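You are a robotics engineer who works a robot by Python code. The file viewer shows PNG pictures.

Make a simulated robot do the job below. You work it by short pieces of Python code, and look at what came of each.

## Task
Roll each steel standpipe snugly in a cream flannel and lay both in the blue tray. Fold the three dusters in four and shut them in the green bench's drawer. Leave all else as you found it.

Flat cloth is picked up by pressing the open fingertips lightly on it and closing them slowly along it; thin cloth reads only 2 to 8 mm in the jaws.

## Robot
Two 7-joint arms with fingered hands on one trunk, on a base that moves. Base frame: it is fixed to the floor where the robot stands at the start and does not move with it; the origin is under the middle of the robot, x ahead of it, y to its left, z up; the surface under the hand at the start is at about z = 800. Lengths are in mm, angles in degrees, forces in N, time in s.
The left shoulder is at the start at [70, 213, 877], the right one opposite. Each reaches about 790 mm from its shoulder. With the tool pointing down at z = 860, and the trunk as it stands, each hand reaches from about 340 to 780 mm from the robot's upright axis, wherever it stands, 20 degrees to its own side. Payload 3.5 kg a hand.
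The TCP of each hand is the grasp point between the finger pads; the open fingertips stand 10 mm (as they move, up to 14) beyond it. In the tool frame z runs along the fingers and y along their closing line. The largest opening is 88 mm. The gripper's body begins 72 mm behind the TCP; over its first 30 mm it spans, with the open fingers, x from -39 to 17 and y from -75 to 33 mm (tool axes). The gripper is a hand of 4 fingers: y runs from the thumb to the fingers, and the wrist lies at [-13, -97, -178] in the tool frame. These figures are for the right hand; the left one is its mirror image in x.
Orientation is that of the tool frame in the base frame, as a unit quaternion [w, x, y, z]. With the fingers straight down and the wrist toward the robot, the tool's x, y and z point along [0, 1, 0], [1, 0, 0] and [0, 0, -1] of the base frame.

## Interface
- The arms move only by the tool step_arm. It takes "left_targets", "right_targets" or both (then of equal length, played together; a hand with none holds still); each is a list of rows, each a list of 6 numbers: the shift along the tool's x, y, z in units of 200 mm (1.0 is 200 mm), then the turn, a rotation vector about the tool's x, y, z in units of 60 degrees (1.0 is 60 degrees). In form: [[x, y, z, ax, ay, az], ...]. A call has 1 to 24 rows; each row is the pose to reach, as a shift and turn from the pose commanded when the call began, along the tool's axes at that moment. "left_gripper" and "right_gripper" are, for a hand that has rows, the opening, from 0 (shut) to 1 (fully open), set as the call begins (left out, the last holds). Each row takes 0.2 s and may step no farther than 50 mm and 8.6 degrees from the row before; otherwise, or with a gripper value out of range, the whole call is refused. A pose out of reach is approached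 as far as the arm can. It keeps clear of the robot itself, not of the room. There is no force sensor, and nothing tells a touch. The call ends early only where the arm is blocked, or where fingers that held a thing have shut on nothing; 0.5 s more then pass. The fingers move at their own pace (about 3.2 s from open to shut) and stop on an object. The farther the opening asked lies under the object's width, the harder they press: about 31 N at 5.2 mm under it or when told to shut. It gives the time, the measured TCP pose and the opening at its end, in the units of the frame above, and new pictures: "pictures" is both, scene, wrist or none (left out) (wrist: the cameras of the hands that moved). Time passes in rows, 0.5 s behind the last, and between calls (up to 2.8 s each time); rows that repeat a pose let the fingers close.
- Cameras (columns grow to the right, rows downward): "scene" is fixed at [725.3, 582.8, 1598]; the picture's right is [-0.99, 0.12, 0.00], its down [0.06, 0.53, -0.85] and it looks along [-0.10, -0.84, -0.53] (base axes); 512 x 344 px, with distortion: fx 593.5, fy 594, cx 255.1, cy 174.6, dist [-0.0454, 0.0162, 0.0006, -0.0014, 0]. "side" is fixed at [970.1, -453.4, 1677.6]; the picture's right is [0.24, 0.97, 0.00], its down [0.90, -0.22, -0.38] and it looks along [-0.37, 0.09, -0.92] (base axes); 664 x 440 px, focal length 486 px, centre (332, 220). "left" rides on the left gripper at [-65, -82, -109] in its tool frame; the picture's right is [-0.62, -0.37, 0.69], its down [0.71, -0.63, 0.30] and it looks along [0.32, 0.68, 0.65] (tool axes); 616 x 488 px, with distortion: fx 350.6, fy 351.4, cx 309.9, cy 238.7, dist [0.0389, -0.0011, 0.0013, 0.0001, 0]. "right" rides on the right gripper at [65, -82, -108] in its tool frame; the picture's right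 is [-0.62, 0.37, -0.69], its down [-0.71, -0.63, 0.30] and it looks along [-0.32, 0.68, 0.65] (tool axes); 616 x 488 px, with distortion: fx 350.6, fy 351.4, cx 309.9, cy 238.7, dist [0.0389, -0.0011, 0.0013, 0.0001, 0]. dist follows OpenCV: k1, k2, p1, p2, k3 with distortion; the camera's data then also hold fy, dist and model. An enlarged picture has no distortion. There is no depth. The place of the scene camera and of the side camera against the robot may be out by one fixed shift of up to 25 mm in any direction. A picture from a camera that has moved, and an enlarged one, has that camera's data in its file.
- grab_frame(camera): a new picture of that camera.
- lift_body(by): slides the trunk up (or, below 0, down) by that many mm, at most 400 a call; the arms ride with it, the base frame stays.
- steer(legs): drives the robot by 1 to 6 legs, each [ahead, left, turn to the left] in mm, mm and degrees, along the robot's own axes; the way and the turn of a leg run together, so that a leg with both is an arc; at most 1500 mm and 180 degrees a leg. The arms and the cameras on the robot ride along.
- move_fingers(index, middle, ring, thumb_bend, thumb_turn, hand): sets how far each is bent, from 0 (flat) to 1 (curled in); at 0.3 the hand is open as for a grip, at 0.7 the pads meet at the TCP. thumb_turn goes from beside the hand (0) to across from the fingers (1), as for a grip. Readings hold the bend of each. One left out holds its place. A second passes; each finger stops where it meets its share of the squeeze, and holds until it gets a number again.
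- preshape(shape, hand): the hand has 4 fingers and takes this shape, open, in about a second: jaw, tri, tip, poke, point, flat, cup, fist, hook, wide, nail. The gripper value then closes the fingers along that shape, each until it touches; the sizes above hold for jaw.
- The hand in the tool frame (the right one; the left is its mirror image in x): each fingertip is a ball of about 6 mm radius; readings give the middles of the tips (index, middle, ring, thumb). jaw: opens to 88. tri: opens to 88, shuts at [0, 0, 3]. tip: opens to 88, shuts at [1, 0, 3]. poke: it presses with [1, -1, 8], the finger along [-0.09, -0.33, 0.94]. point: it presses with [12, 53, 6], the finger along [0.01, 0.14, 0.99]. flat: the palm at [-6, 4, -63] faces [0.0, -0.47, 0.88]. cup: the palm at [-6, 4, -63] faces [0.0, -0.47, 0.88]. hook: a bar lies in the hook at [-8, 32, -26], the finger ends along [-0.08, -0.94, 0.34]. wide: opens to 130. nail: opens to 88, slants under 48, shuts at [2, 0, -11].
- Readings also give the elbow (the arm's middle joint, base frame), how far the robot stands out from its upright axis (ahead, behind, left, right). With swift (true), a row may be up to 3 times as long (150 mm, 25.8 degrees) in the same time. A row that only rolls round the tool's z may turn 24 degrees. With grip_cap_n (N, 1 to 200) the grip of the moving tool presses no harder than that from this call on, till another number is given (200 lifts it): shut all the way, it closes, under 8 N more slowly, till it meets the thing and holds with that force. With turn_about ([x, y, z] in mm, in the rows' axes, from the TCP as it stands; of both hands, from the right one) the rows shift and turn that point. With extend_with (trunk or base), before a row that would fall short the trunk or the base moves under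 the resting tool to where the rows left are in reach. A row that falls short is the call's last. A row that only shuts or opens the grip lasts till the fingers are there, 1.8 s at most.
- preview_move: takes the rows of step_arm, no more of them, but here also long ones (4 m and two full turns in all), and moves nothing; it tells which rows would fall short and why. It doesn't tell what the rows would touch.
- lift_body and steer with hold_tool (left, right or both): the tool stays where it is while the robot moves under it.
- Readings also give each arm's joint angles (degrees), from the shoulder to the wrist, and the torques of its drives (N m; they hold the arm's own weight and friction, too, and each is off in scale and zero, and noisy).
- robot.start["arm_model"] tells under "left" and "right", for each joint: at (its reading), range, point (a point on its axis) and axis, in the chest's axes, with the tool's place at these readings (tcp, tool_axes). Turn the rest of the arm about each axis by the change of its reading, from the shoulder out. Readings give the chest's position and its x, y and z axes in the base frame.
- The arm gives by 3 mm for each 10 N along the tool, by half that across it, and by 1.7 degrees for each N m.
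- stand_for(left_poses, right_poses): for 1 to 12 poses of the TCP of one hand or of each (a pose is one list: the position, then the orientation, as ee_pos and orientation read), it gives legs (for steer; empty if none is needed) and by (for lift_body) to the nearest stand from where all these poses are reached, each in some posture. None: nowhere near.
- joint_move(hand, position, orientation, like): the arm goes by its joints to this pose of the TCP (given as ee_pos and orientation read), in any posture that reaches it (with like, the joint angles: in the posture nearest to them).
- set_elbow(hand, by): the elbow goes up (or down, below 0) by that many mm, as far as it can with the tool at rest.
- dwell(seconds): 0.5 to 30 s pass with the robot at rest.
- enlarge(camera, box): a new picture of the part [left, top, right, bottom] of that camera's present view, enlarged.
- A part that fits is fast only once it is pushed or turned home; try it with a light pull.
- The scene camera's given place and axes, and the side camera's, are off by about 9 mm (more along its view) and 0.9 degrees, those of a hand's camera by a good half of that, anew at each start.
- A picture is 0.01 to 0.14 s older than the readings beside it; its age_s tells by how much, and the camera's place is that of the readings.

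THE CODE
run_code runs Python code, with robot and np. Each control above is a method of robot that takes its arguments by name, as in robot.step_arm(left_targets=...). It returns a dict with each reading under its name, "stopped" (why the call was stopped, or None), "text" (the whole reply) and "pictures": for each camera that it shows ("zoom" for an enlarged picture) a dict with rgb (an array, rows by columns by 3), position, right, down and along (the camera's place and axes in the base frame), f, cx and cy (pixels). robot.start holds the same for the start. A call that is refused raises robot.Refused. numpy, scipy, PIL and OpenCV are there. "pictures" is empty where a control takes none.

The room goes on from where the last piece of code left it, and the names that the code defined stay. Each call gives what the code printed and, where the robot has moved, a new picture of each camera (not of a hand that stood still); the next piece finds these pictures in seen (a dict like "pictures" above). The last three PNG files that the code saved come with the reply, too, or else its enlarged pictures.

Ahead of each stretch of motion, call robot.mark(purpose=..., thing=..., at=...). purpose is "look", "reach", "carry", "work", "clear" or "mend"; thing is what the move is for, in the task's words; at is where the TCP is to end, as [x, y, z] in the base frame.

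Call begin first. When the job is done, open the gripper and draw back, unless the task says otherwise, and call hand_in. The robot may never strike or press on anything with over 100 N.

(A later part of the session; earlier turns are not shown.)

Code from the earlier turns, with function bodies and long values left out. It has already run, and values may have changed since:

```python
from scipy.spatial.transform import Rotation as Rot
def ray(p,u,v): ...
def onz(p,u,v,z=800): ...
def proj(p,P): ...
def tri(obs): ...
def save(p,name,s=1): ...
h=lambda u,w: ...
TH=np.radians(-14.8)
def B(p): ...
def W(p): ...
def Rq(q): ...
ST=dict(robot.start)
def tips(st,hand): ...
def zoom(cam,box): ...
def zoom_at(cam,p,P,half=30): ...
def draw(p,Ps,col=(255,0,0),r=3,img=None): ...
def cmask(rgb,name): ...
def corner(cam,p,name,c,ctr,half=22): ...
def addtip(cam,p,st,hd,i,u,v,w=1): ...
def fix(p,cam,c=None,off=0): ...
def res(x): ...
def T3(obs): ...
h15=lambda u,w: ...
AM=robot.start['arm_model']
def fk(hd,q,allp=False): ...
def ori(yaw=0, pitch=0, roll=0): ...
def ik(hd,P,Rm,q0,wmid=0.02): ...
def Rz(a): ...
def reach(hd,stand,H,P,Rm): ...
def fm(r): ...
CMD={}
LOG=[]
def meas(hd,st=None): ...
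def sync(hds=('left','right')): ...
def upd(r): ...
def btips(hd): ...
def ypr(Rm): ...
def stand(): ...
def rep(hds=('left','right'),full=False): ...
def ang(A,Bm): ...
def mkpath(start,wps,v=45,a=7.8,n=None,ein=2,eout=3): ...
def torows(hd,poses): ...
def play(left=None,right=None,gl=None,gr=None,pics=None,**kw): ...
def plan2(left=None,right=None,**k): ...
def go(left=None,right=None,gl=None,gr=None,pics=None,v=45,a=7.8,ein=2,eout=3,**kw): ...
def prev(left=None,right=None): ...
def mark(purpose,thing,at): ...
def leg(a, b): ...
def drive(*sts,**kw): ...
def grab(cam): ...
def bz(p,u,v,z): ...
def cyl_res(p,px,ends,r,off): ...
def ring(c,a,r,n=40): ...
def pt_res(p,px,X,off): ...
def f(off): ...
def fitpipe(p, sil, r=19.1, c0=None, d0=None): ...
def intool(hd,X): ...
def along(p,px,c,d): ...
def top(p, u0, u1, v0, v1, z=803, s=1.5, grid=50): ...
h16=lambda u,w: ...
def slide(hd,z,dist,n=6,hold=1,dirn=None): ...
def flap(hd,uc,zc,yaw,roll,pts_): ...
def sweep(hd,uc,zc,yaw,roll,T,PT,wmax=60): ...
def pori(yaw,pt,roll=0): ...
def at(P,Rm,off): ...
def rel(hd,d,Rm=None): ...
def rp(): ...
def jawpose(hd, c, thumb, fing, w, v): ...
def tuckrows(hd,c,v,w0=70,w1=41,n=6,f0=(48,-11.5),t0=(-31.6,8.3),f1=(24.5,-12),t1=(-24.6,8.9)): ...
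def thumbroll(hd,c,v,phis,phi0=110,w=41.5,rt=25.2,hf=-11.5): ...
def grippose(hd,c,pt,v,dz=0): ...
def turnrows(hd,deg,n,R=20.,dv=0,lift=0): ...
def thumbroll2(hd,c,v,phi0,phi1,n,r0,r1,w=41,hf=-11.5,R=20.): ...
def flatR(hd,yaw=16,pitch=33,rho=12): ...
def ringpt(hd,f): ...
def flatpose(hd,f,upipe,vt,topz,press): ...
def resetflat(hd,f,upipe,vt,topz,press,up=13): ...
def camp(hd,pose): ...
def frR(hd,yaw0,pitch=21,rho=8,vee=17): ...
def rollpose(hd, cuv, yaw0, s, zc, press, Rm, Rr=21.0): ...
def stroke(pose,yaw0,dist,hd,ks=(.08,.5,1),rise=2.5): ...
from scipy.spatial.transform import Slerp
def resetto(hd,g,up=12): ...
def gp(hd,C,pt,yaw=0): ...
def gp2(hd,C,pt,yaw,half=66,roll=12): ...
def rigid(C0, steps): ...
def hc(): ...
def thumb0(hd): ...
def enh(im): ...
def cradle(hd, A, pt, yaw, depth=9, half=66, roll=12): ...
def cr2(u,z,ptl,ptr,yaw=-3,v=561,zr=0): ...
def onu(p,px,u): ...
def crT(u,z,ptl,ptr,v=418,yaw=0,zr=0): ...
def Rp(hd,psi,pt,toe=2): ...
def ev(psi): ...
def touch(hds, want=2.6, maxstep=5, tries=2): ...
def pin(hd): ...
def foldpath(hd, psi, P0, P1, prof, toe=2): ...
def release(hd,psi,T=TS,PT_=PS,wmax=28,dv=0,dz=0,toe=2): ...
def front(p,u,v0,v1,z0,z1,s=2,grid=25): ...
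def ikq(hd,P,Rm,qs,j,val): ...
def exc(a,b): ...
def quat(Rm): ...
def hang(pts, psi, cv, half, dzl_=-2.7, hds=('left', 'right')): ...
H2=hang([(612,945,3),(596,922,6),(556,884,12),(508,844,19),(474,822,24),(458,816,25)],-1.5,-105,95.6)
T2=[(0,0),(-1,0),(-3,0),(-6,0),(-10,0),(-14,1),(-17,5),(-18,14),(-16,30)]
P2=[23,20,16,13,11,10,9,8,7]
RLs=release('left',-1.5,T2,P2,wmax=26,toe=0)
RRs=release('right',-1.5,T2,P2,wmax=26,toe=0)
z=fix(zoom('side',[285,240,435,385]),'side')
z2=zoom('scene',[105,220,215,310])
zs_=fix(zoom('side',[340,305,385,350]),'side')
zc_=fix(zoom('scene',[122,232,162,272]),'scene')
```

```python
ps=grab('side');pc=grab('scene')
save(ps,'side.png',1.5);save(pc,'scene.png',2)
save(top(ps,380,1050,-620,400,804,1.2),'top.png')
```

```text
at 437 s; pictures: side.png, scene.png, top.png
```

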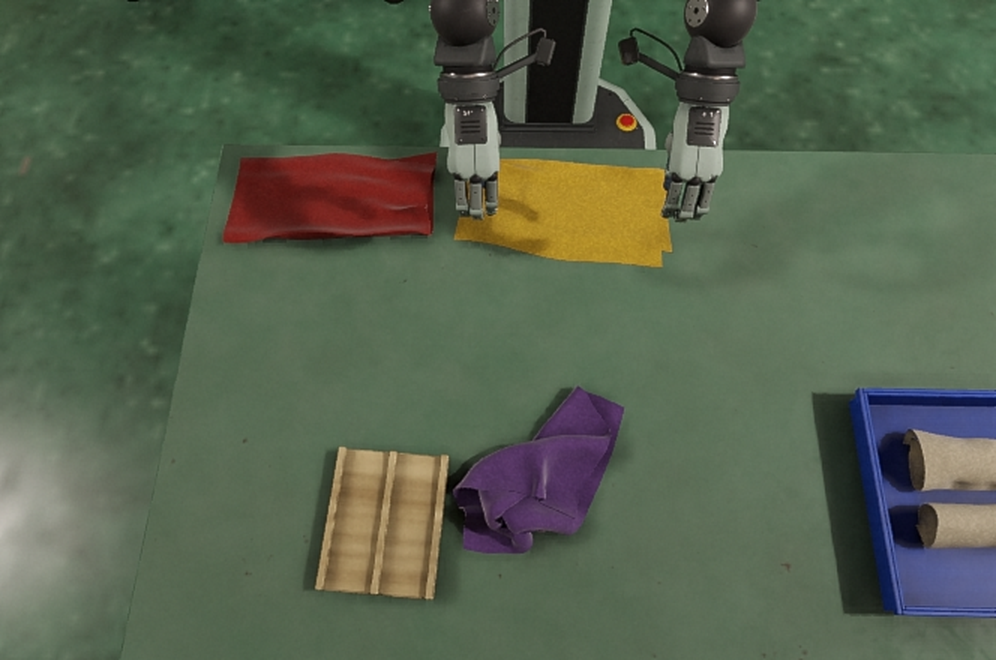

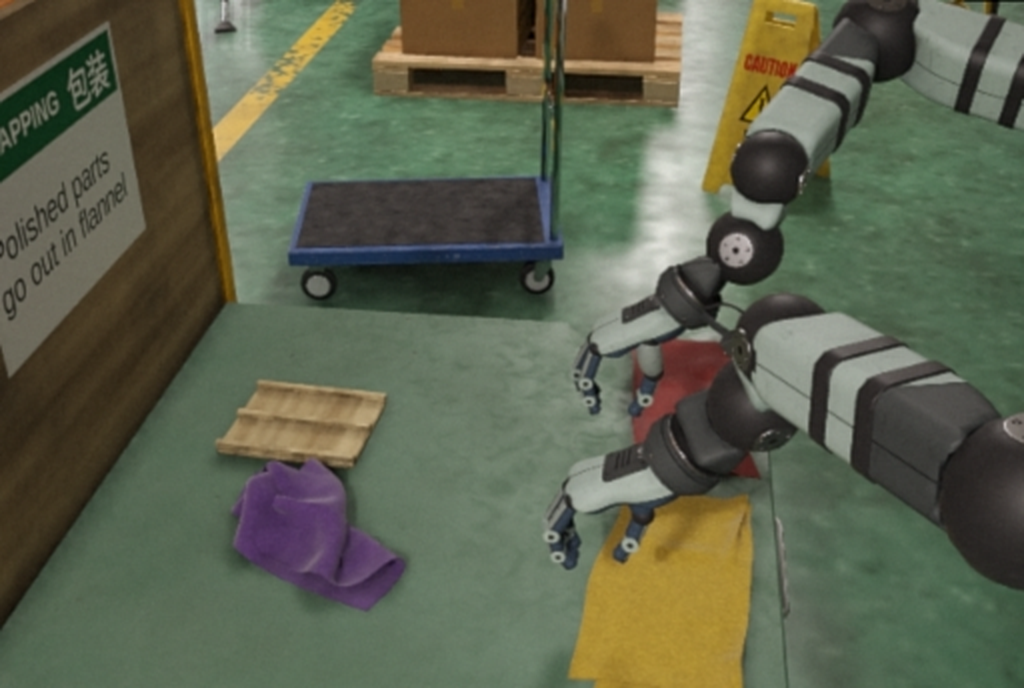

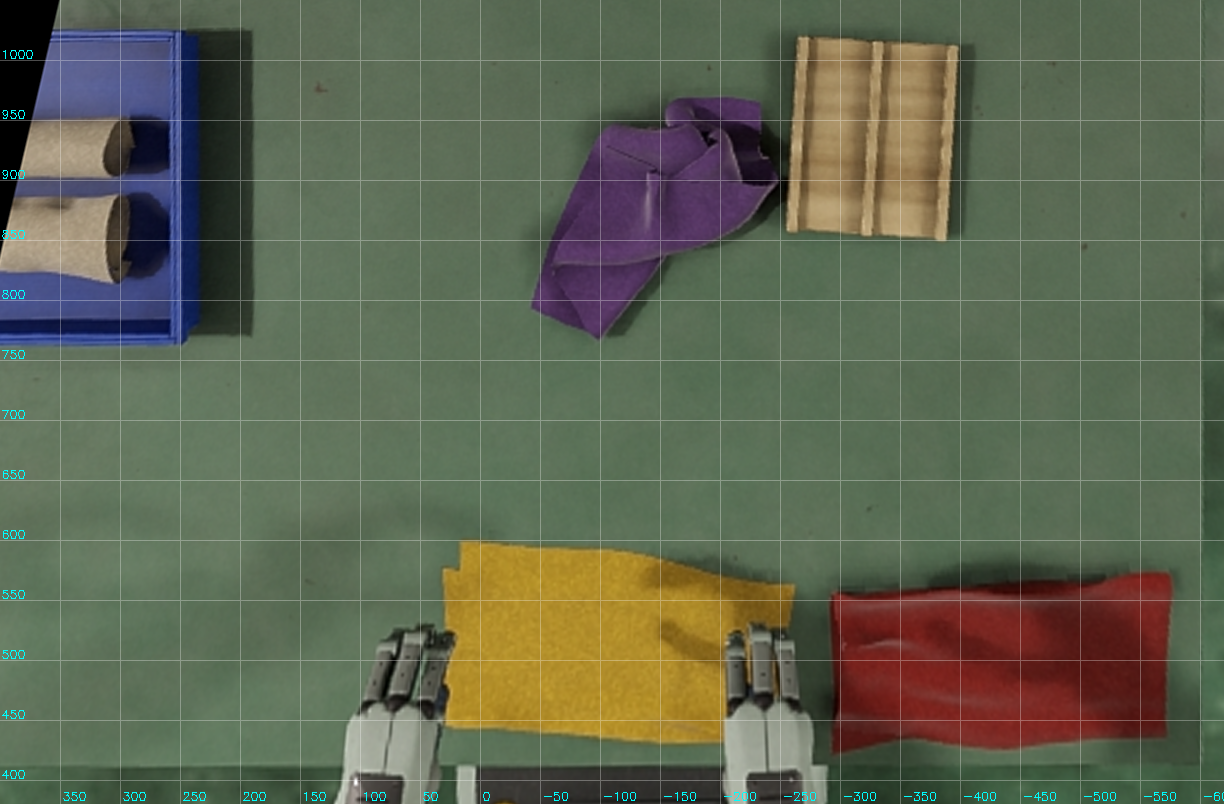

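```python
print({k:(zs_[k] if k!='rgb' else zs_[k].shape) for k in zs_})
print({k:(zc_[k] if k!='rgb' else zc_[k].shape) for k in zc_})
for nm,a,b in [('pleat tip',(685,545),(412,360)),('B',(1073,800),(180,640)),('junction',(430,490),(503,272))]:
    print(nm,T3([(zs_,*h(*a)),(zc_,*h(*b))]))
save(enh(zs_['rgb']),'zs.png',2);save(enh(zc_['rgb']),'zc.png',2)
```

```text
{'position': array([ 963.3, -446. , 1670.5]), 'right': array([ 0.2,  1. , -0. ]), 'down': array([ 0.9, -0.2, -0.4]), 'along': array([-0.4,  0.1, -0.9]), 'f': 4746.6, 'cx': 33.8, 'cy': -831.1, 'age_s': 0.039, 'rgb': (440, 664, 3)}
{'position': array([ 717.9,  583. , 1585.4]), 'right': array([-1. ,  0.1, -0. ]), 'down': array([ 0.1,  0.5, -0.9]), 'along': array([-0.1, -0.8, -0.5]), 'f': 5101.4, 'cx': 1229.5, 'cy': -493.2, 'age_s': 0.021, 'rgb': (346, 512, 3)}
pleat tip (array([ 913. , -140.9,  839.5]), [0.2, 0.2])
B (array([ 931.5, -106.5,  824.4]), [0.4, 0.4])
junction (array([ 908.6, -162.6,  836. ]), [0.3, 0.3])
at 437 s; pictures: zs.png, zc.png
```

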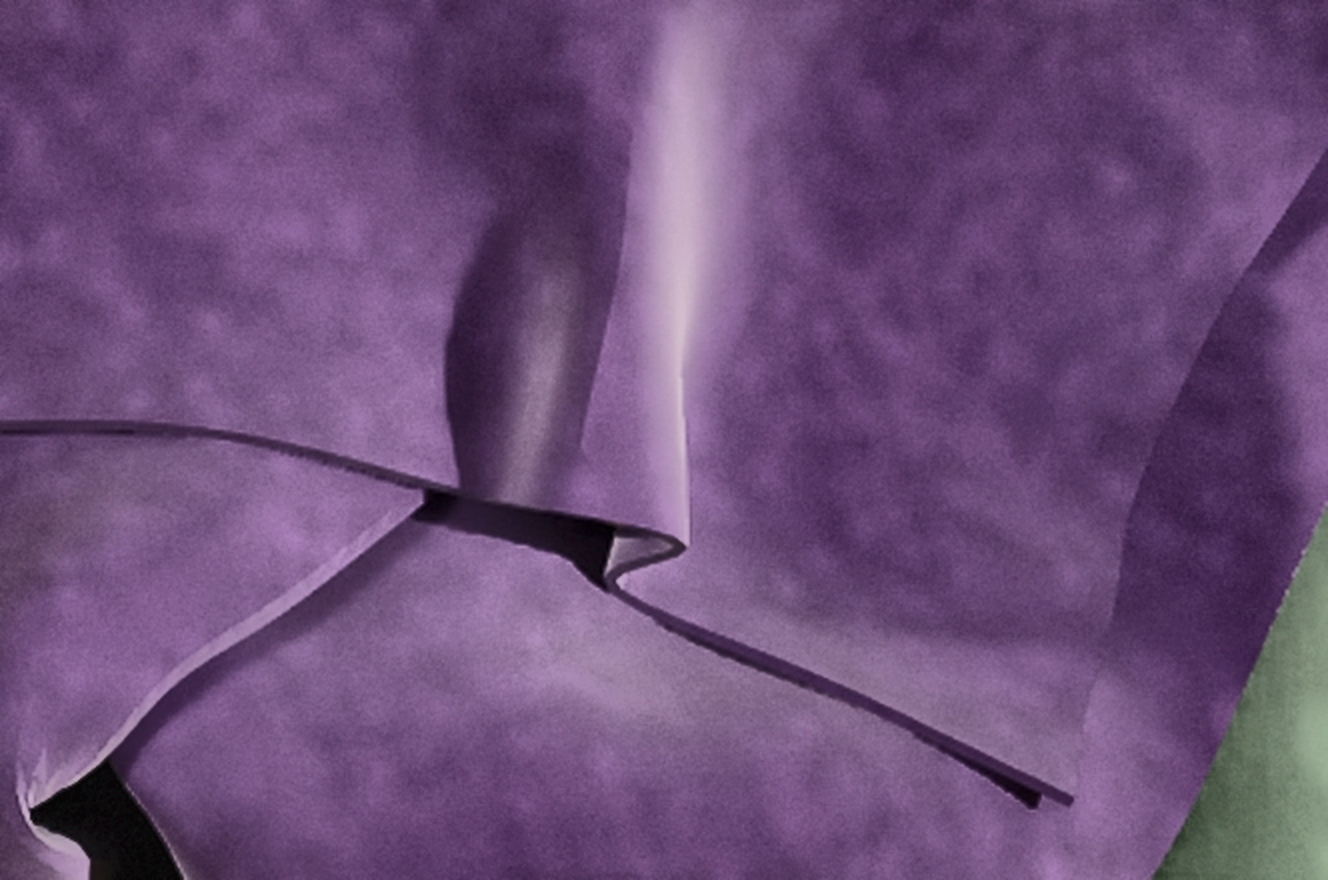

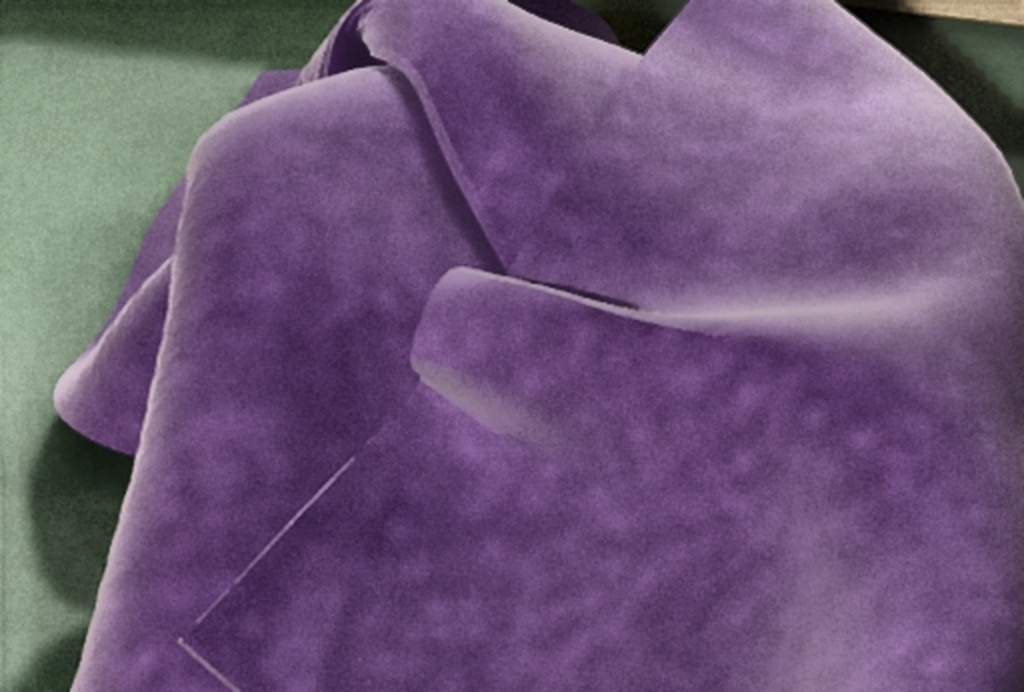

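```python
z1=zoom('side',[285,245,435,380]); z2=zoom('scene',[105,222,215,312])
save(enh(z1['rgb']),'z1.png',2);save(enh(z2['rgb']),'z2.png',2)
print(z1['rgb'].shape,z2['rgb'].shape)
rep()
```

```text
(440, 664, 3) (346, 512, 3)
t 437.0 stand [   5.2 -102.9    0. ] H 1198.1
  left [580.6   0.4 935.6] ypr [-2.1  5.2 -1.6] err [0.6 0.4 0.6] w 26.0 q [91, 31, 82, 98, 60, 37, -32]
  right [ 579.8 -214.7  935.6] ypr [1.9 4.8 1.9] err [-0.2  0.3  0.6] w 26.2 q [103, 29, 65, 100, 51, 30, -25]
at 437 s; pictures: z1.png, z2.png
```

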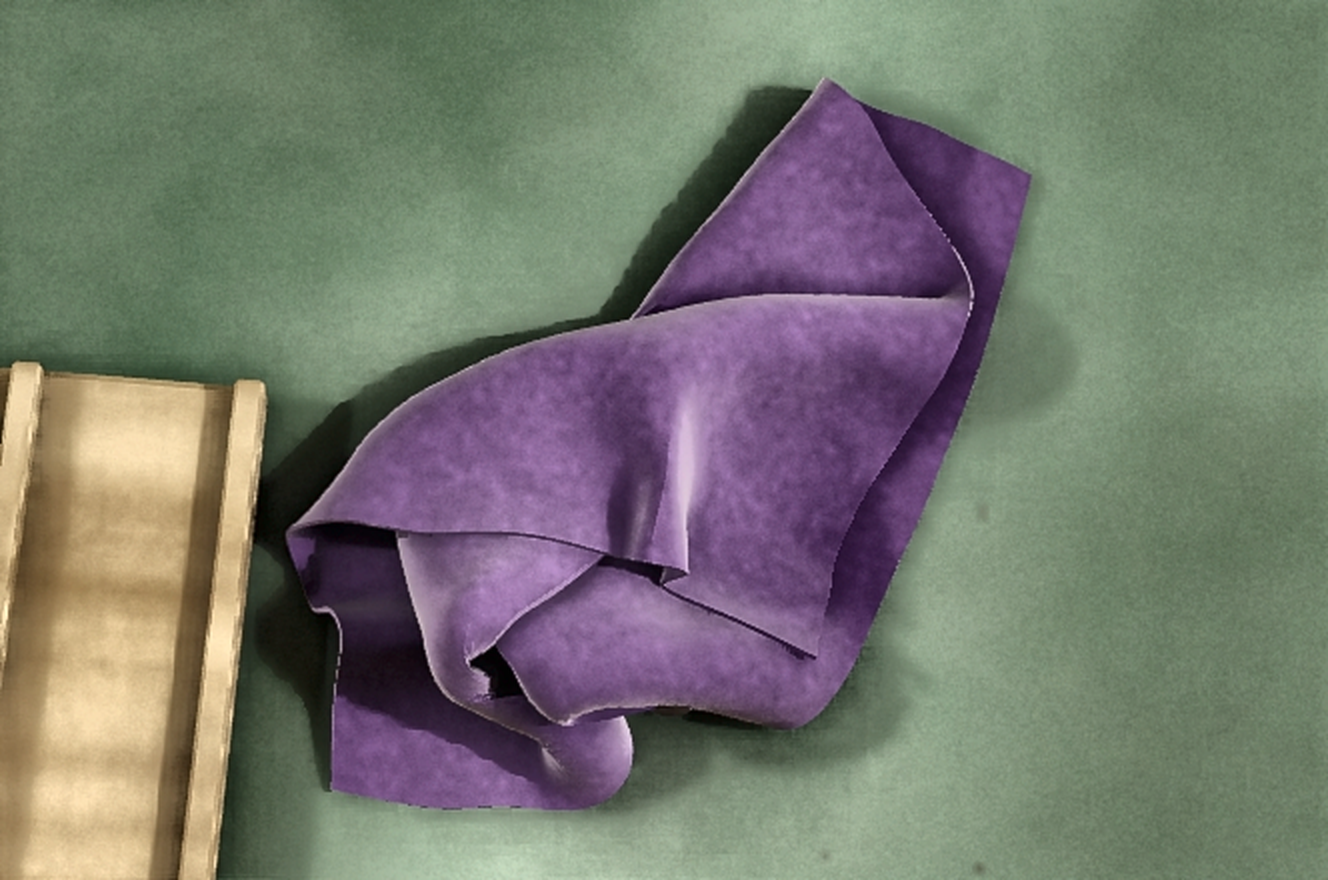

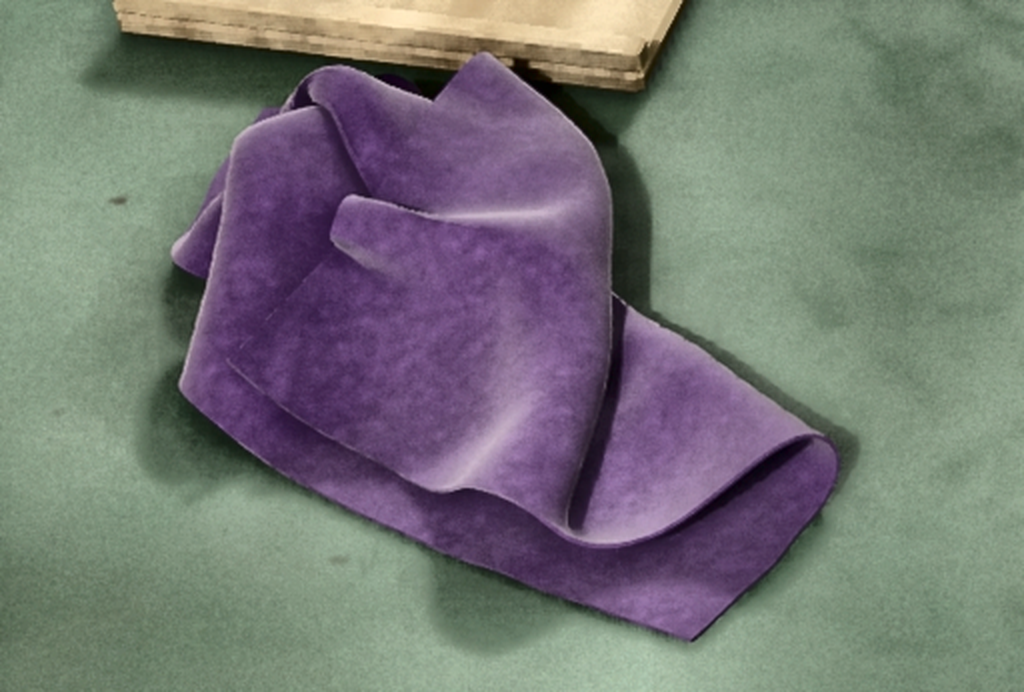

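```python
sts=[]
for l in LOG:
    if 'robot x, y, heading' in l:
        x_,y_,a=l['robot x, y, heading'];p=B([x_,y_,0]);s_=(round(p[0]),round(p[1]),round(a-np.degrees(TH)))
        if not sts or max(abs(np.array(sts[-1])-s_))>5: sts.append(s_)
print(sts)
print([k for k in ST.keys()])
print(ST['text'][-900:])
# edge profile of the pleat
def onpoly(pts,n=60):
    pts=np.array(pts,float);d=np.r_[0,np.cumsum(np.linalg.norm(np.diff(pts,axis=0),axis=1))];t=np.linspace(0,d[-1],n)
    return np.stack([np.interp(t,d,pts[:,0]),np.interp(t,d,pts[:,1])],1)
es=onpoly([(430,490),(520,508),(600,524),(650,533),(685,545)],80)
for c in [(503,272),(480,268),(460,268),(440,278),(425,300),(415,330),(412,360)]:
    r=[T3([(zs_,*h(*a)),(zc_,*h(*c))]) for a in es];i=np.argmin([x[1][0] for x in r]);print(c,es[i],r[i])
es=onpoly([(615,583),(660,620),(780,670),(900,720),(1073,800)],120)
for c in [(390,425),(352,460),(280,535),(200,620)]:
    r=[T3([(zs_,*h(*a)),(zc_,*h(*c))]) for a in es];i=np.argmin([x[1][0] for x in r]);print(c,es[i],r[i])
for S_ in [(240,-110,0),(260,-110,0),(260,-130,0)]:
    print(S_)
    for hd,P,Rm in [('right',(896,-147,838),ori(90,0,0)),('right',(896,-147,838),ori(90,10,0)),('right',(896,-147,900),ori(90,5,0)),('right',(750,-245,950),ori(-10,10,0)),('left',(840,-85,806),Rp('left',-23,5)),('left',(900,10,1080),Rp('left',0,30)),('right',(900,-230,1080),Rp('right',0,30)),('left',(680,10,815),Rp('left',0,20)),('right',(680,-230,815),Rp('right',0,20))]:
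        q,e,m=reach(hd,S_,1198,P,Rm);print('  ',hd,P,np.round(q).astype(int),round(e,1),round(m))
```

```text
[(2, 1, 15), (323, -201, -3), (87, 260, 0), (204, 426, 0), (73, 565, 0), (300, 417, 0), (92, -416, 0), (5, -103, 0)]
['stopped', 'text', 'time', 'left_ee_pos', 'left_orientation', 'left_width', 'left_shape', 'left_bend', 'left_fingertips', 'left_joint angles', 'left_joint torques', 'left_elbow', 'right_ee_pos', 'right_orientation', 'right_width', 'right_shape', 'right_bend', 'right_fingertips', 'right_joint angles', 'right_joint torques', 'right_elbow', 'trunk travel left (down, up)', 'robot x, y, heading', 'stands out', 'chest position', 'chest axes', 'pictures', 'arm_model', "left joints allow a turn about the tool's z of", "right joints allow a turn about the tool's z of", 'stopped in row 6 (right hand)', 'left hand out of reach, approached as far as the arm can']
t torques: [15.04, -0.76, 7.42, -0.49, -0.75, 0.49, 0.04]
left_elbow: [390.2, 144.1, 1199.9]
right_ee_pos: [505.7, -355.7, 935.6]
right_orientation: [0.023, 0.781, 0.623, 0.039]
right_width: 26.2
right_shape: jaw
right_bend: [0.59, 0.58, 0.58, 0.58, 1.0]
right_fingertips: [[5.8, 19.4, 3.2], [-8.9, 18.5, 4.8], [-23.2, 19.8, 0.6], [0.3, -20.5, 1.8]]
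right_joint angles: [102.8, 29.1, 65.0, 100.0, 51.0, 30.4, -25.4]
right_joint torques: [12.94, 0.57, 5.68, -0.8, -0.47, 0.57, 0.1]
right_elbow: [216.1, -508.8, 1245.8]
left joints allow a turn about the tool's z of: [150.0, -90.0]
right joints allow a turn about the tool's z of: [90.0, -150.0]
trunk travel left (down, up): [-762.0, 78.0]
robot x, y, heading: [-21.3, -100.8, -14.8]
stands out: [630.0, 260.0, 400.0, 410.0]
chest position: [-18.7, -101.8, 1198.1]
chest axes: [[0.9665, -0.2567, -0.004], [0.2567, 0.9665, 0.0], [0.0038, -0.001, 1.0]]
(503, 272) [439.7 491.9] (array([ 908.6, -161.9,  836.5]), [0.0, 0.0])
(480, 268) [485.1 501. ] (array([ 909.8, -158. ,  839.9]), [0.0, 0.0])
(460, 268) [527.3 509.5] (array([ 910.9, -154.5,  842.6]), [0.0, 0.0])
(440, 278) [572.6 518.5] (array([ 911.9, -150.6,  844.1]), [0.0, 0.0])
(425, 300) [618.1 527.3] (array([ 912.5, -146.7,  843.8]), [0.0, 0.0])
(415, 330) [656.9 535.4] (array([ 912.8, -143.3,  842.1]), [0.0, 0.0])
(412, 360) [678.7 542.9] (array([ 912.9, -141.3,  839.2]), [0.0, 0.0])
(390, 425) [654.6 615.6] (array([ 917.4, -142.8,  827.9]), [0.0, 0.0])
(352, 460) [724.6 646.9] (array([ 920. , -136.7,  827.5]), [0.1, 0.1])
(280, 535) [870.7 707.8] (array([ 924.7, -123.9,  826.3]), [0.0, 0.0])
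(200, 620) [1022.5  776.7] (array([ 930.1, -110.6,  824.3]), [0.1, 0.1])
(240, -110, 0)
   right (896, -147, 838) [ 77  -4  38  11   0 -60 -96] 28.9 9
   right (896, -147, 838) [  75   -1   48   11    0  -62 -102] 31.0 9
   right (896, -147, 900) [ 82  -2  42  11   0 -68 -95] 17.9 9
   right (750, -245, 950) [126   8  35 120  50  33  22] 0.0 24
   left (840, -85, 806) [ 81  16  64  72  22  19 -63] 0.0 39
   left (900, 10, 1080) [112  31  66  97  39  41 -38] 0.0 45
   right (900, -230, 1080) [130  16  35  98  25  33 -16] 0.0 39
   left (680, 10, 815) [ 90  21  22 120 -33  78 -64] 0.0 24
   right (680, -230, 815) [ 90  21  22 120 -34  78 -63] 0.0 24
(260, -110, 0)
   right (896, -147, 838) [ 77  -4  37  11   0 -63 -95] 15.2 9
   right (896, -147, 838) [  74   -1   48   11    0  -64 -102] 17.4 9
   right (896, -147, 900) [ 81  -2  42  11   0 -70 -94] 4.1 9
   right (750, -245, 950) [125   9  38 124  55  35  27] 0.0 20
   left (840, -85, 806) [ 82  18  63  78  22  23 -62] 0.0 41
   left (900, 10, 1080) [114  33  65 102  42  43 -33] 0.0 42
   right (900, -230, 1080) [134  13  29 104  24  34  -9] 0.0 36
   left (680, 10, 815) [ 91  19  35 123  32  83  -8] 0.0 21
   right (680, -230, 815) [ 94  17  26 124   5  82 -25] 0.0 20
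(260, -130, 0)
   right (896, -147, 838) [ 77  -6  37  11   0 -61 -94] 17.3 9
   right (896, -147, 838) [  74   -2   48   11    0  -63 -101] 18.8 9
   right (896, -147, 900) [ 81  -4  42  11   0 -68 -93] 5.8 9
   right (750, -245, 950) [125   5  39 122  56  33  30] 0.0 22
   left (840, -85, 806) [ 84  21  60  80  20  22 -61] 0.0 44
   left (900, 10, 1080) [113  37  66 103  39  43 -38] 0.0 41
   right (900, -230, 1080) [133  11  32 103  28  34  -7] 0.0 34
   left (680, 10, 815) [ 97  12  20 125  10  82 -14] 0.0 19
   right (680, -230, 815) [ 89  20  32 123   2  84 -35] 0.0 21
at 437 s; pictures: none, as the robot has not moved
```

```python
for S_ in [(270,-120,0),(290,-120,0),(290,-80,0),(310,-120,0)]:
    print(S_)
    for hd,P,Rm in [('right',(896,-147,838),pori(90,15,0)),('right',(896,-147,838),pori(80,15,0)),('right',(896,-147,838),pori(80,25,0)),('right',(896,-147,900),pori(80,15,0)),('right',(760,-245,950),Rp('right',-10,15)),('left',(840,-85,806),Rp('left',-23,5)),('left',(940,10,1060),Rp('left',0,30)),('right',(940,-230,1060),Rp('right',0,30)),('left',(730,10,815),Rp('left',0,15)),('right',(730,-230,815),Rp('right',0,15))]:
        q,e,m=reach(hd,S_,1198,P,Rm);print('  ',hd,P,np.round(q).astype(int),round(e,1),round(m))
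print(AM['right']['range'])
```

```text
(270, -120, 0)
   right (896, -147, 838) [  90    5   34   47   -5  -33 -100] 0.0 28
   right (896, -147, 838) [ 90   9  40  55  -1 -23 -98] 0.0 32
   right (896, -147, 838) [  93   11   36   66   -7   -8 -102] 0.0 34
   right (896, -147, 900) [102   9  34  64  -4 -23 -90] 0.0 32
   right (760, -245, 950) [124   6  37 126  57  43  32] 0.0 18
   left (840, -85, 806) [ 83  20  61  82  21  25 -61] 0.0 43
   left (940, 10, 1060) [109  33  65  95  33  41 -43] 0.0 49
   right (940, -230, 1060) [126  14  35  95  25  34 -16] 0.0 37
   left (730, 10, 815) [ 87  35  43 118   3  68 -51] 0.0 26
   right (730, -230, 815) [ 95  20  37 117  28  68 -14] 0.0 27
(290, -120, 0)
   right (896, -147, 838) [  93    8   35   58   -4  -28 -101] 0.0 31
   right (896, -147, 838) [ 93  11  39  64  -1 -18 -98] 0.0 34
   right (896, -147, 838) [  96   12   33   73   -9   -3 -100] 0.0 35
   right (896, -147, 900) [103  12  37  72   0 -19 -93] 0.0 35
   right (760, -245, 950) [125   3  37 130  60  43  40] 0.0 14
   left (840, -85, 806) [ 84  22  60  88  21  28 -59] 0.0 45
   left (940, 10, 1060) [110  34  65 100  36  44 -40] 0.0 44
   right (940, -230, 1060) [129  13  32 100  25  36 -11] 0.1 36
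   left (730, 10, 815) [ 83  38  42 122 -13  71 -67] 0.0 22
   right (730, -230, 815) [ 92  22  40 120  31  72 -14] 0.0 24
(290, -80, 0)
   right (896, -147, 838) [ 95  11  27  60 -12 -28 -98] 0.0 34
   right (896, -147, 838) [ 96  12  28  66 -12 -19 -92] 0.0 35
   right (896, -147, 838) [  98   15   27   74  -15   -5 -100] 0.0 38
   right (896, -147, 900) [106  15  30  74  -7 -20 -91] 0.0 38
   right (760, -245, 950) [127  10  30 133  51  48  30] 0.0 11
   left (840, -85, 806) [ 81  17  65  83  25  30 -59] 0.0 40
   left (940, 10, 1060) [110  26  65  97  41  45 -32] 0.0 43
   right (940, -230, 1060) [132  15  23 102  16  35 -14] 0.1 38
   left (730, 10, 815) [ 82  28  55 118  34  75 -26] 0.0 26
   right (730, -230, 815) [100  21  21 122  -1  70 -30] 0.0 22
(310, -120, 0)
   right (896, -147, 838) [  95   10   35   66   -3  -23 -102] 0.0 33
   right (896, -147, 838) [ 95  14  39  72   0 -13 -99] 0.0 37
   right (896, -147, 838) [  97   14   35   79   -7    1 -103] 0.0 37
   right (896, -147, 900) [106  14  36  79   0 -14 -93] 0.0 37
   right (760, -245, 950) [126  -2  36 134  63  44  50] 0.0 10
   left (840, -85, 806) [ 84  23  59  93  21  32 -58] 0.0 46
   left (940, 10, 1060) [111  36  64 105  39  46 -36] 0.0 39
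   right (940, -230, 1060) [133  10  29 106  25  38  -6] 0.0 33
   left (730, 10, 815) [ 86  33  31 124 -28  75 -72] 0.0 20
   right (730, -230, 815) [ 88  25  44 123  32  77 -17] 0.0 21
[[-66.0, 170.0], [-23.0, 147.0], [-147.0, 147.0], [2.0, 144.0], [-84.0, 84.0], [-115.0, 115.0], [-172.0, 172.0]]
at 437 s; pictures: none, as the robot has not moved
```

```python
mark('reach','purple duster',(900,-148,872))
drive((272,-112,0))
rep()
Rr=pori(85,10,0)
pr=np.array([898,-148,872.])
r=go(right=[(CMD['right'][0]*.4+pr*.6+[0,0,15],Slerp([0,1],Rot.from_matrix([CMD['right'][1],Rr]))(.7).as_matrix()),(pr,Rr)],gr=27,pics='wrist')
rep()
pw=fix(r['pictures']['right'],'right')
im=draw(pw,W(np.array([[912.9,-141.3,835.7],[911.9,-150.6,840.6],[931.5,-106.5,821],[908.6,-162,833]])),r=4)
save(im,'w.png',2)
z1=zoom('side',[315,290,405,370]); z2=zoom('scene',[115,205,195,290])
save(enh(z1['rgb']),'z1.png',2);save(enh(z2['rgb']),'z2.png',2)
```

```text
t 439.8 stand [ 270.5 -110.8   -0.1] H 1198.0
  left [846.4  -7.2 934.9] ypr [-2.   5.1 -1.6] err [0. 0. 0.] w 26.0 q [91, 31, 82, 98, 60, 37, -32]
  right [ 846.5 -222.5  934.2] ypr [2.  4.9 1.8] err [0. 0. 0.] w 26.2 q [103, 29, 65, 100, 51, 30, -26]
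t 443.5 stand [ 270.6 -110.8   -0.1] H 1198.1
  left [845.6  -7.  935.6] ypr [-2.   5.2 -1.6] err [-0.8  0.2  0.7] w 26.0 q [91, 31, 82, 98, 60, 37, -32]
  right [ 898.3 -148.9  873.4] ypr [84.9  0.9 -9.9] err [ 0.3 -0.9  1.4] w 27.0 q [93, 10, 48, 52, 12, -35, -106]
at 444 s; pictures: scene, right, left, side, w.png, z1.png, z2.png
```

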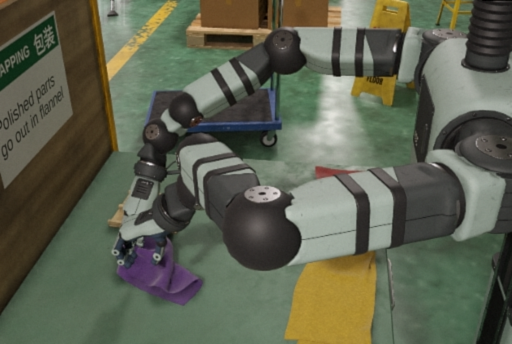

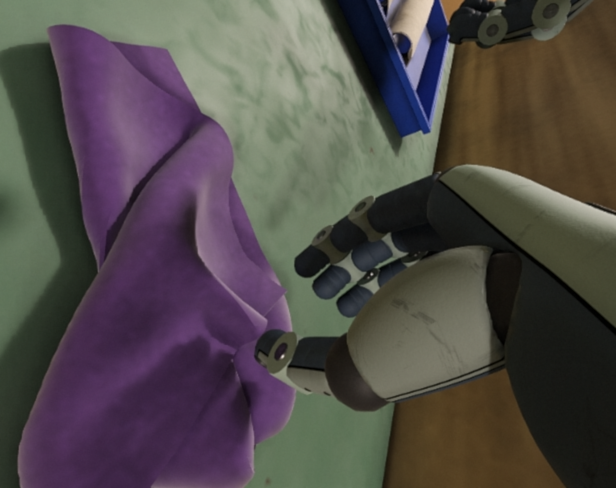

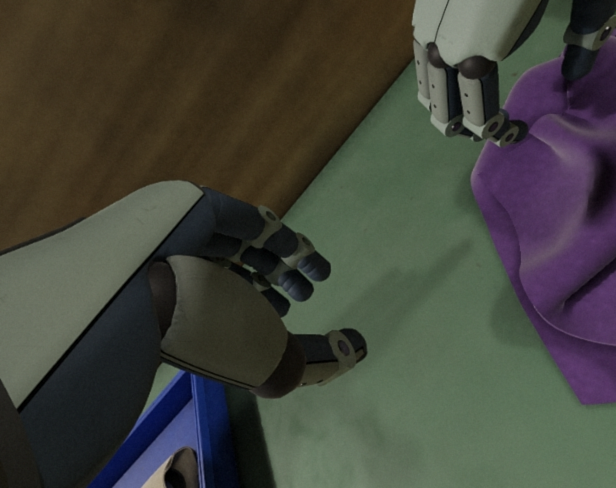

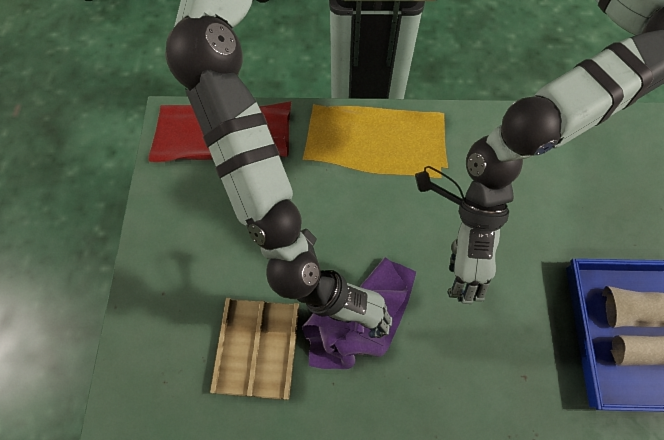

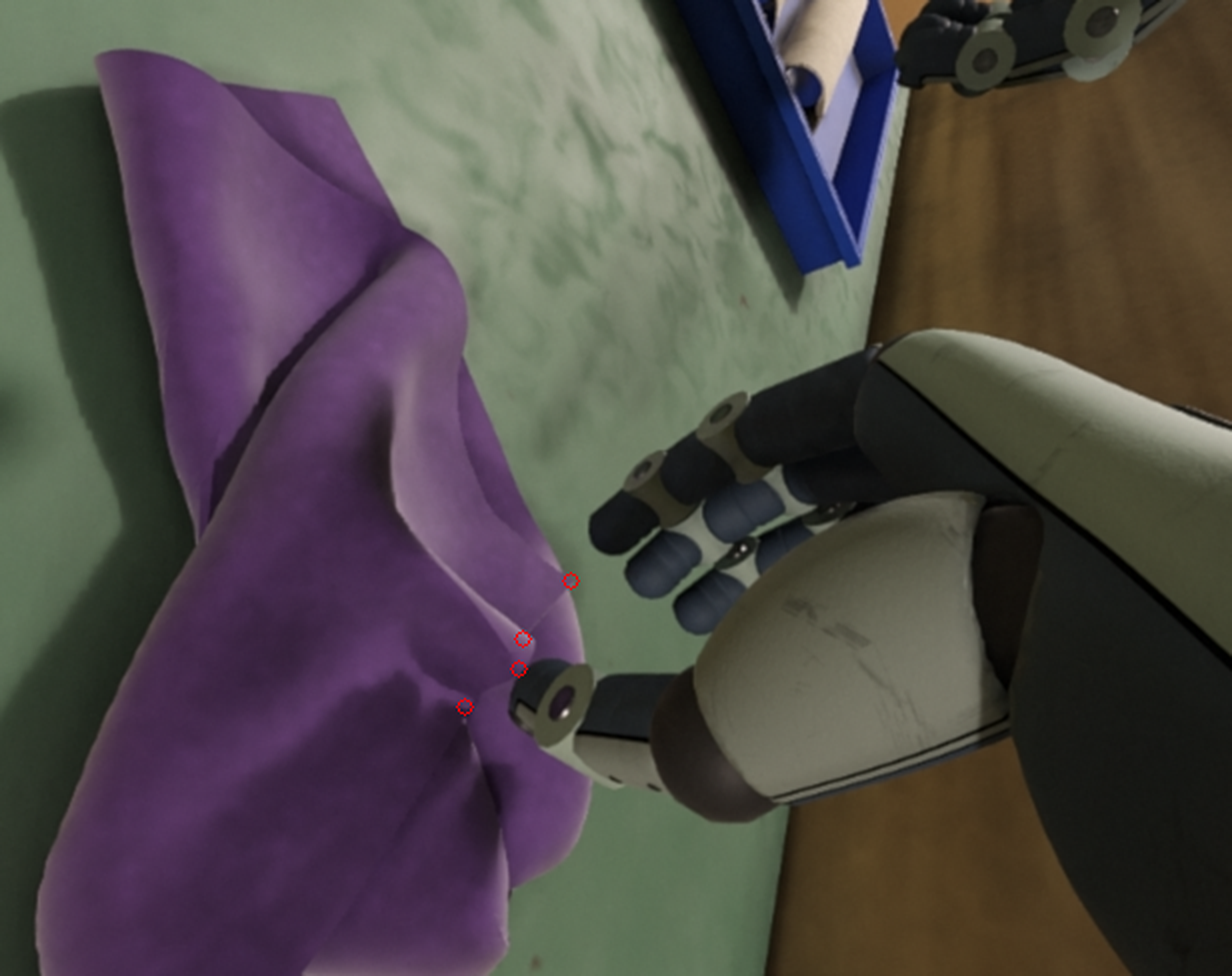

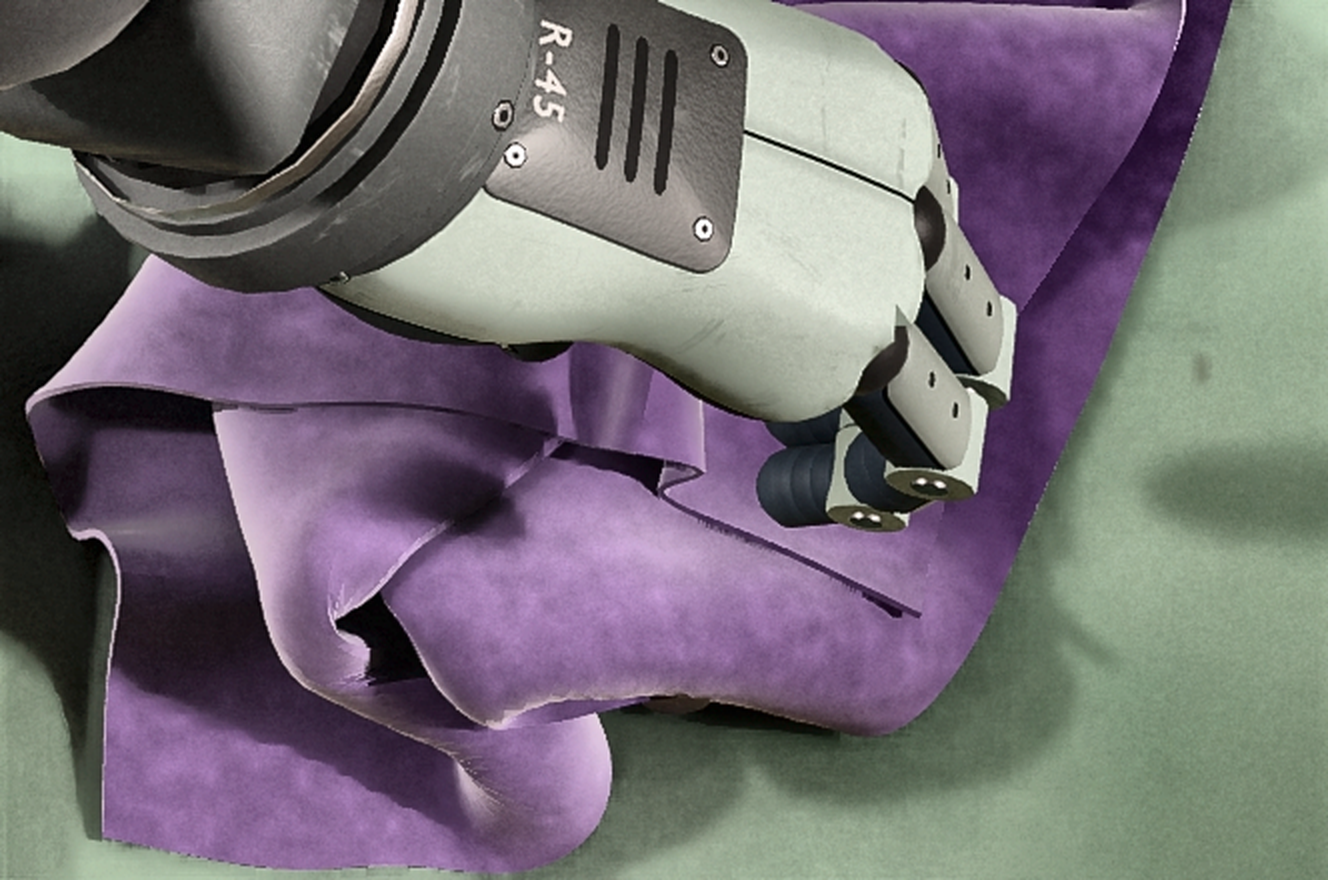

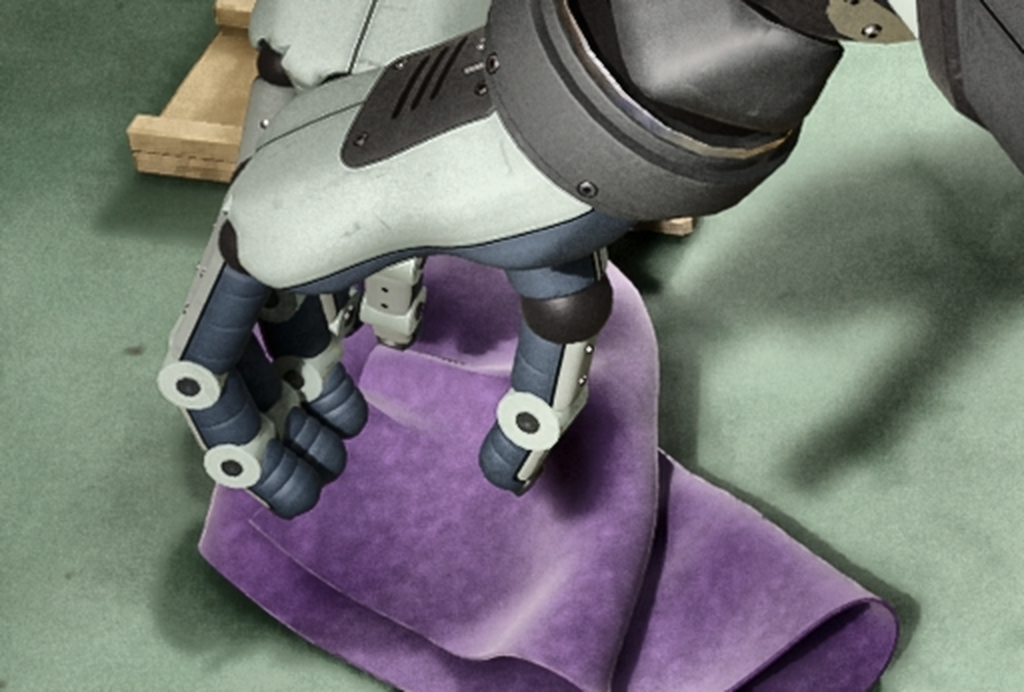

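```python
mark('reach','purple duster',(899,-146,835))
go(right=[((899,-146,835),Rr)],v=20)
r=play(right=[CMD['right']]*2,gr=0,grip_cap_n=16)
rep(('right',),True)
mark('work','purple duster',(880,-160,885))
r=go(right=[((895,-148,858),Rr),((878,-160,885),pori(72,10,0))],v=18,a=6,pics='wrist')
rep(('right',),True)
z1=zoom('side',[285,245,435,380]); z2=zoom('scene',[105,205,215,312])
save(enh(z1['rgb']),'z1.png',2);save(enh(z2['rgb']),'z2.png',2)
```

```text
t 447.1 stand [ 270.6 -110.8   -0.1] H 1198.1
  right [ 899.7 -146.3  836. ] ypr [84.9  0.9 -9.9] err [ 0.7 -0.3  1. ] w 0.0 q [87, 7, 47, 44, 9, -36, -106]
    tips [[3.7, 2.5, 3.6], [-10.8, 0.1, 4.3], [-23.1, -2.3, 0.0], [-0.5, -7.2, 2.8]] z [831.9 833.6 839.9 833.2] bend [0.7, 0.71, 0.72, 0.7, 1.0] tq [16.02, 0.18, 3.39, -3.01, -0.87, 0.03, 0.02]
t 448.7 stand [ 270.6 -110.8   -0.1] H 1198.1
  right [ 878.  -160.5  885.9] ypr [72.4  3.2 -9.4] err [ 0.  -0.5  0.9] w 0.0 q [96, 20, 54, 71, 16, -17, -99]
    tips [[3.7, 2.5, 3.6], [-10.5, -0.5, 4.4], [-23.1, -2.3, 0.0], [-0.4, -7.2, 3.3]] z [881.9 883.2 889.5 882.3] bend [0.7, 0.71, 0.72, 0.7, 1.0] tq [15.59, 0.75, 4.84, -1.82, -1.06, 0.16, 0.07]
at 449 s; pictures: scene, right, side, z1.png, z2.png
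```

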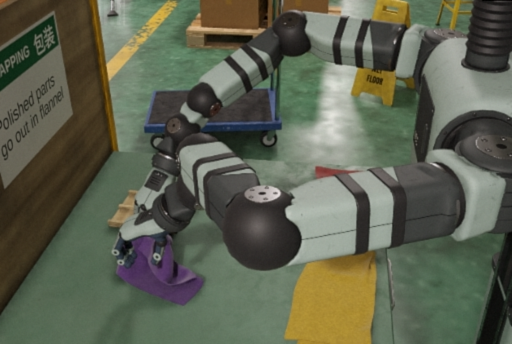

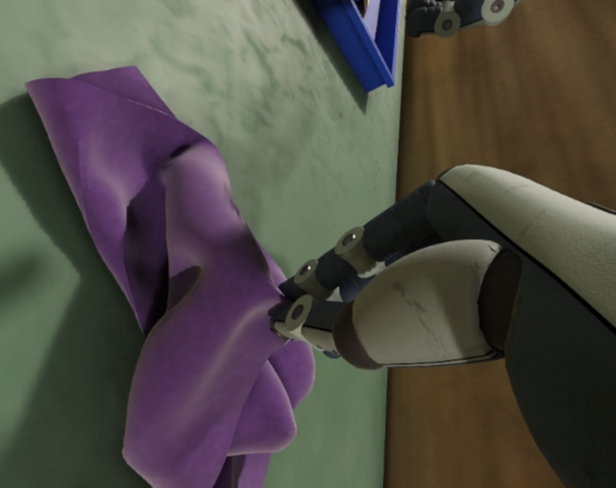

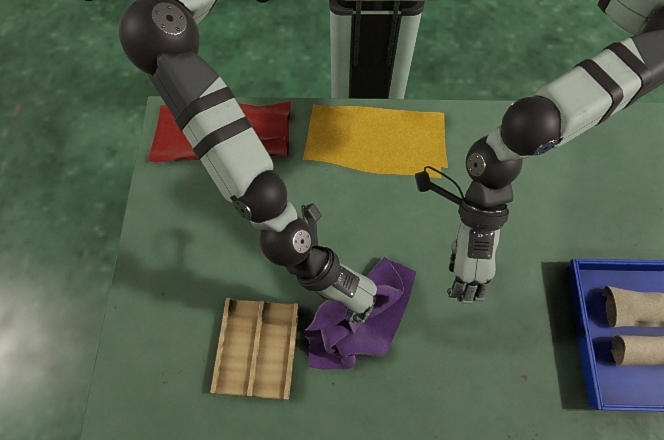

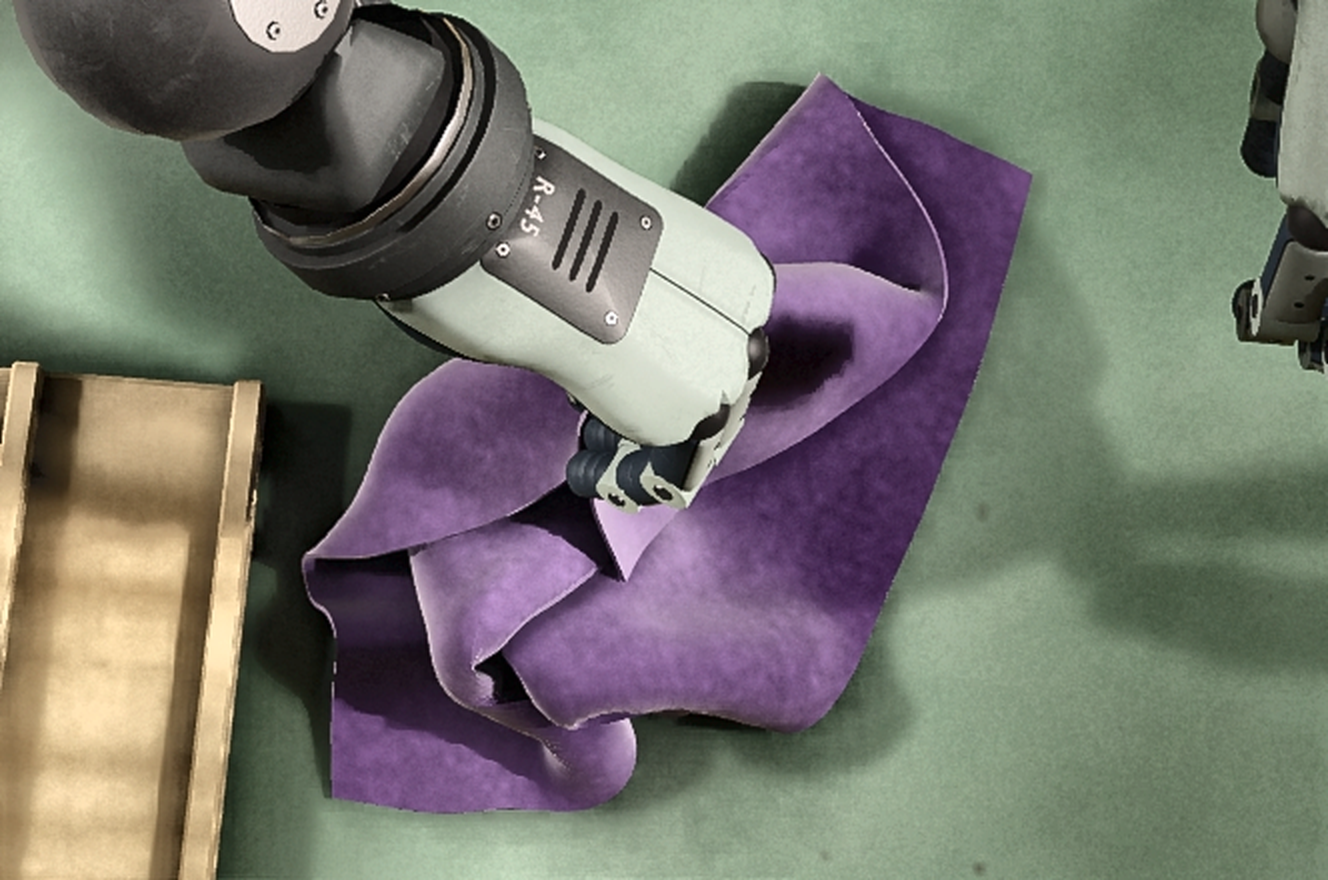

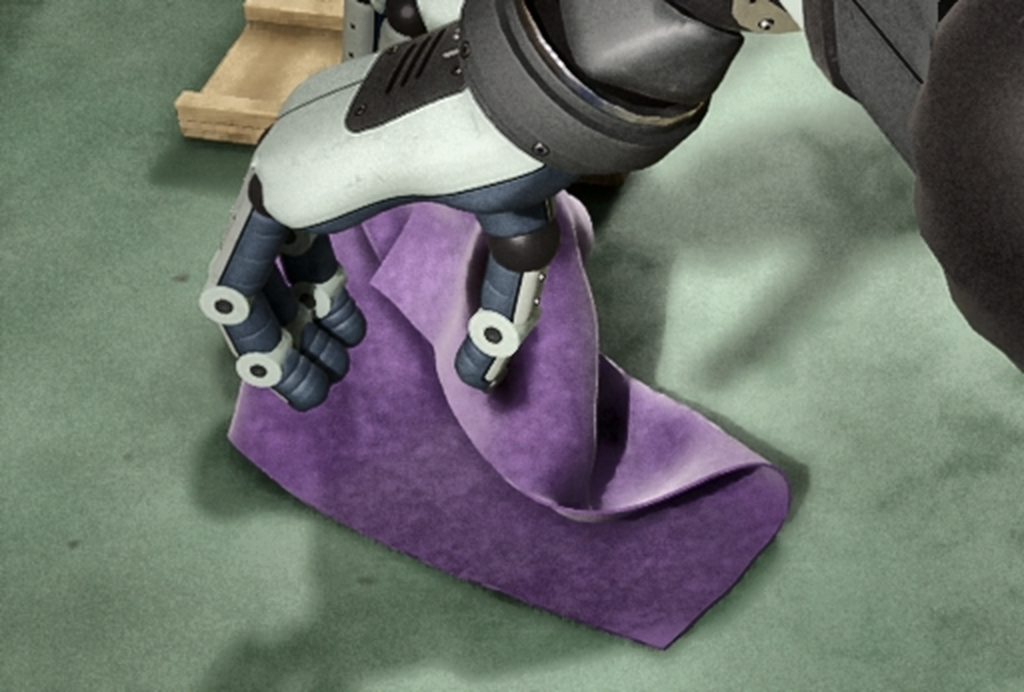

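```python
mark('work','purple duster',(752,-252,945))
RL=Rp('left',-23,5)
r=go(right=[((825,-195,930),pori(40,10,0)),((752,-252,945),Rp('right',-10,15))],left=[((846,-18,928),Rp('left',-8,5)),((845,-62,880),RL)],gl=40,v=28,a=7,pics='wrist')
rep()
z1=zoom('side',[265,215,445,385]); z2=zoom('scene',[105,175,245,312])
save(enh(z1['rgb']),'z1.png',2);save(enh(z2['rgb']),'z2.png',2)
```

```text
t 453.1 stand [ 270.6 -110.8   -0.1] H 1198.5
  left [844.7 -61.4 880.8] ypr [-25.1   4.9  -1.9] err [-0.3  0.6  0.8] w 38.6 q [86, 29, 76, 91, 36, 26, -63]
  right [ 751.4 -251.9  945.8] ypr [-8.3 15.1  1.4] err [-0.6  0.1  0.8] w 0.0 q [110, 22, 56, 128, 80, 50, 29]
at 453 s; pictures: scene, right, left, side, z1.png, z2.png
```

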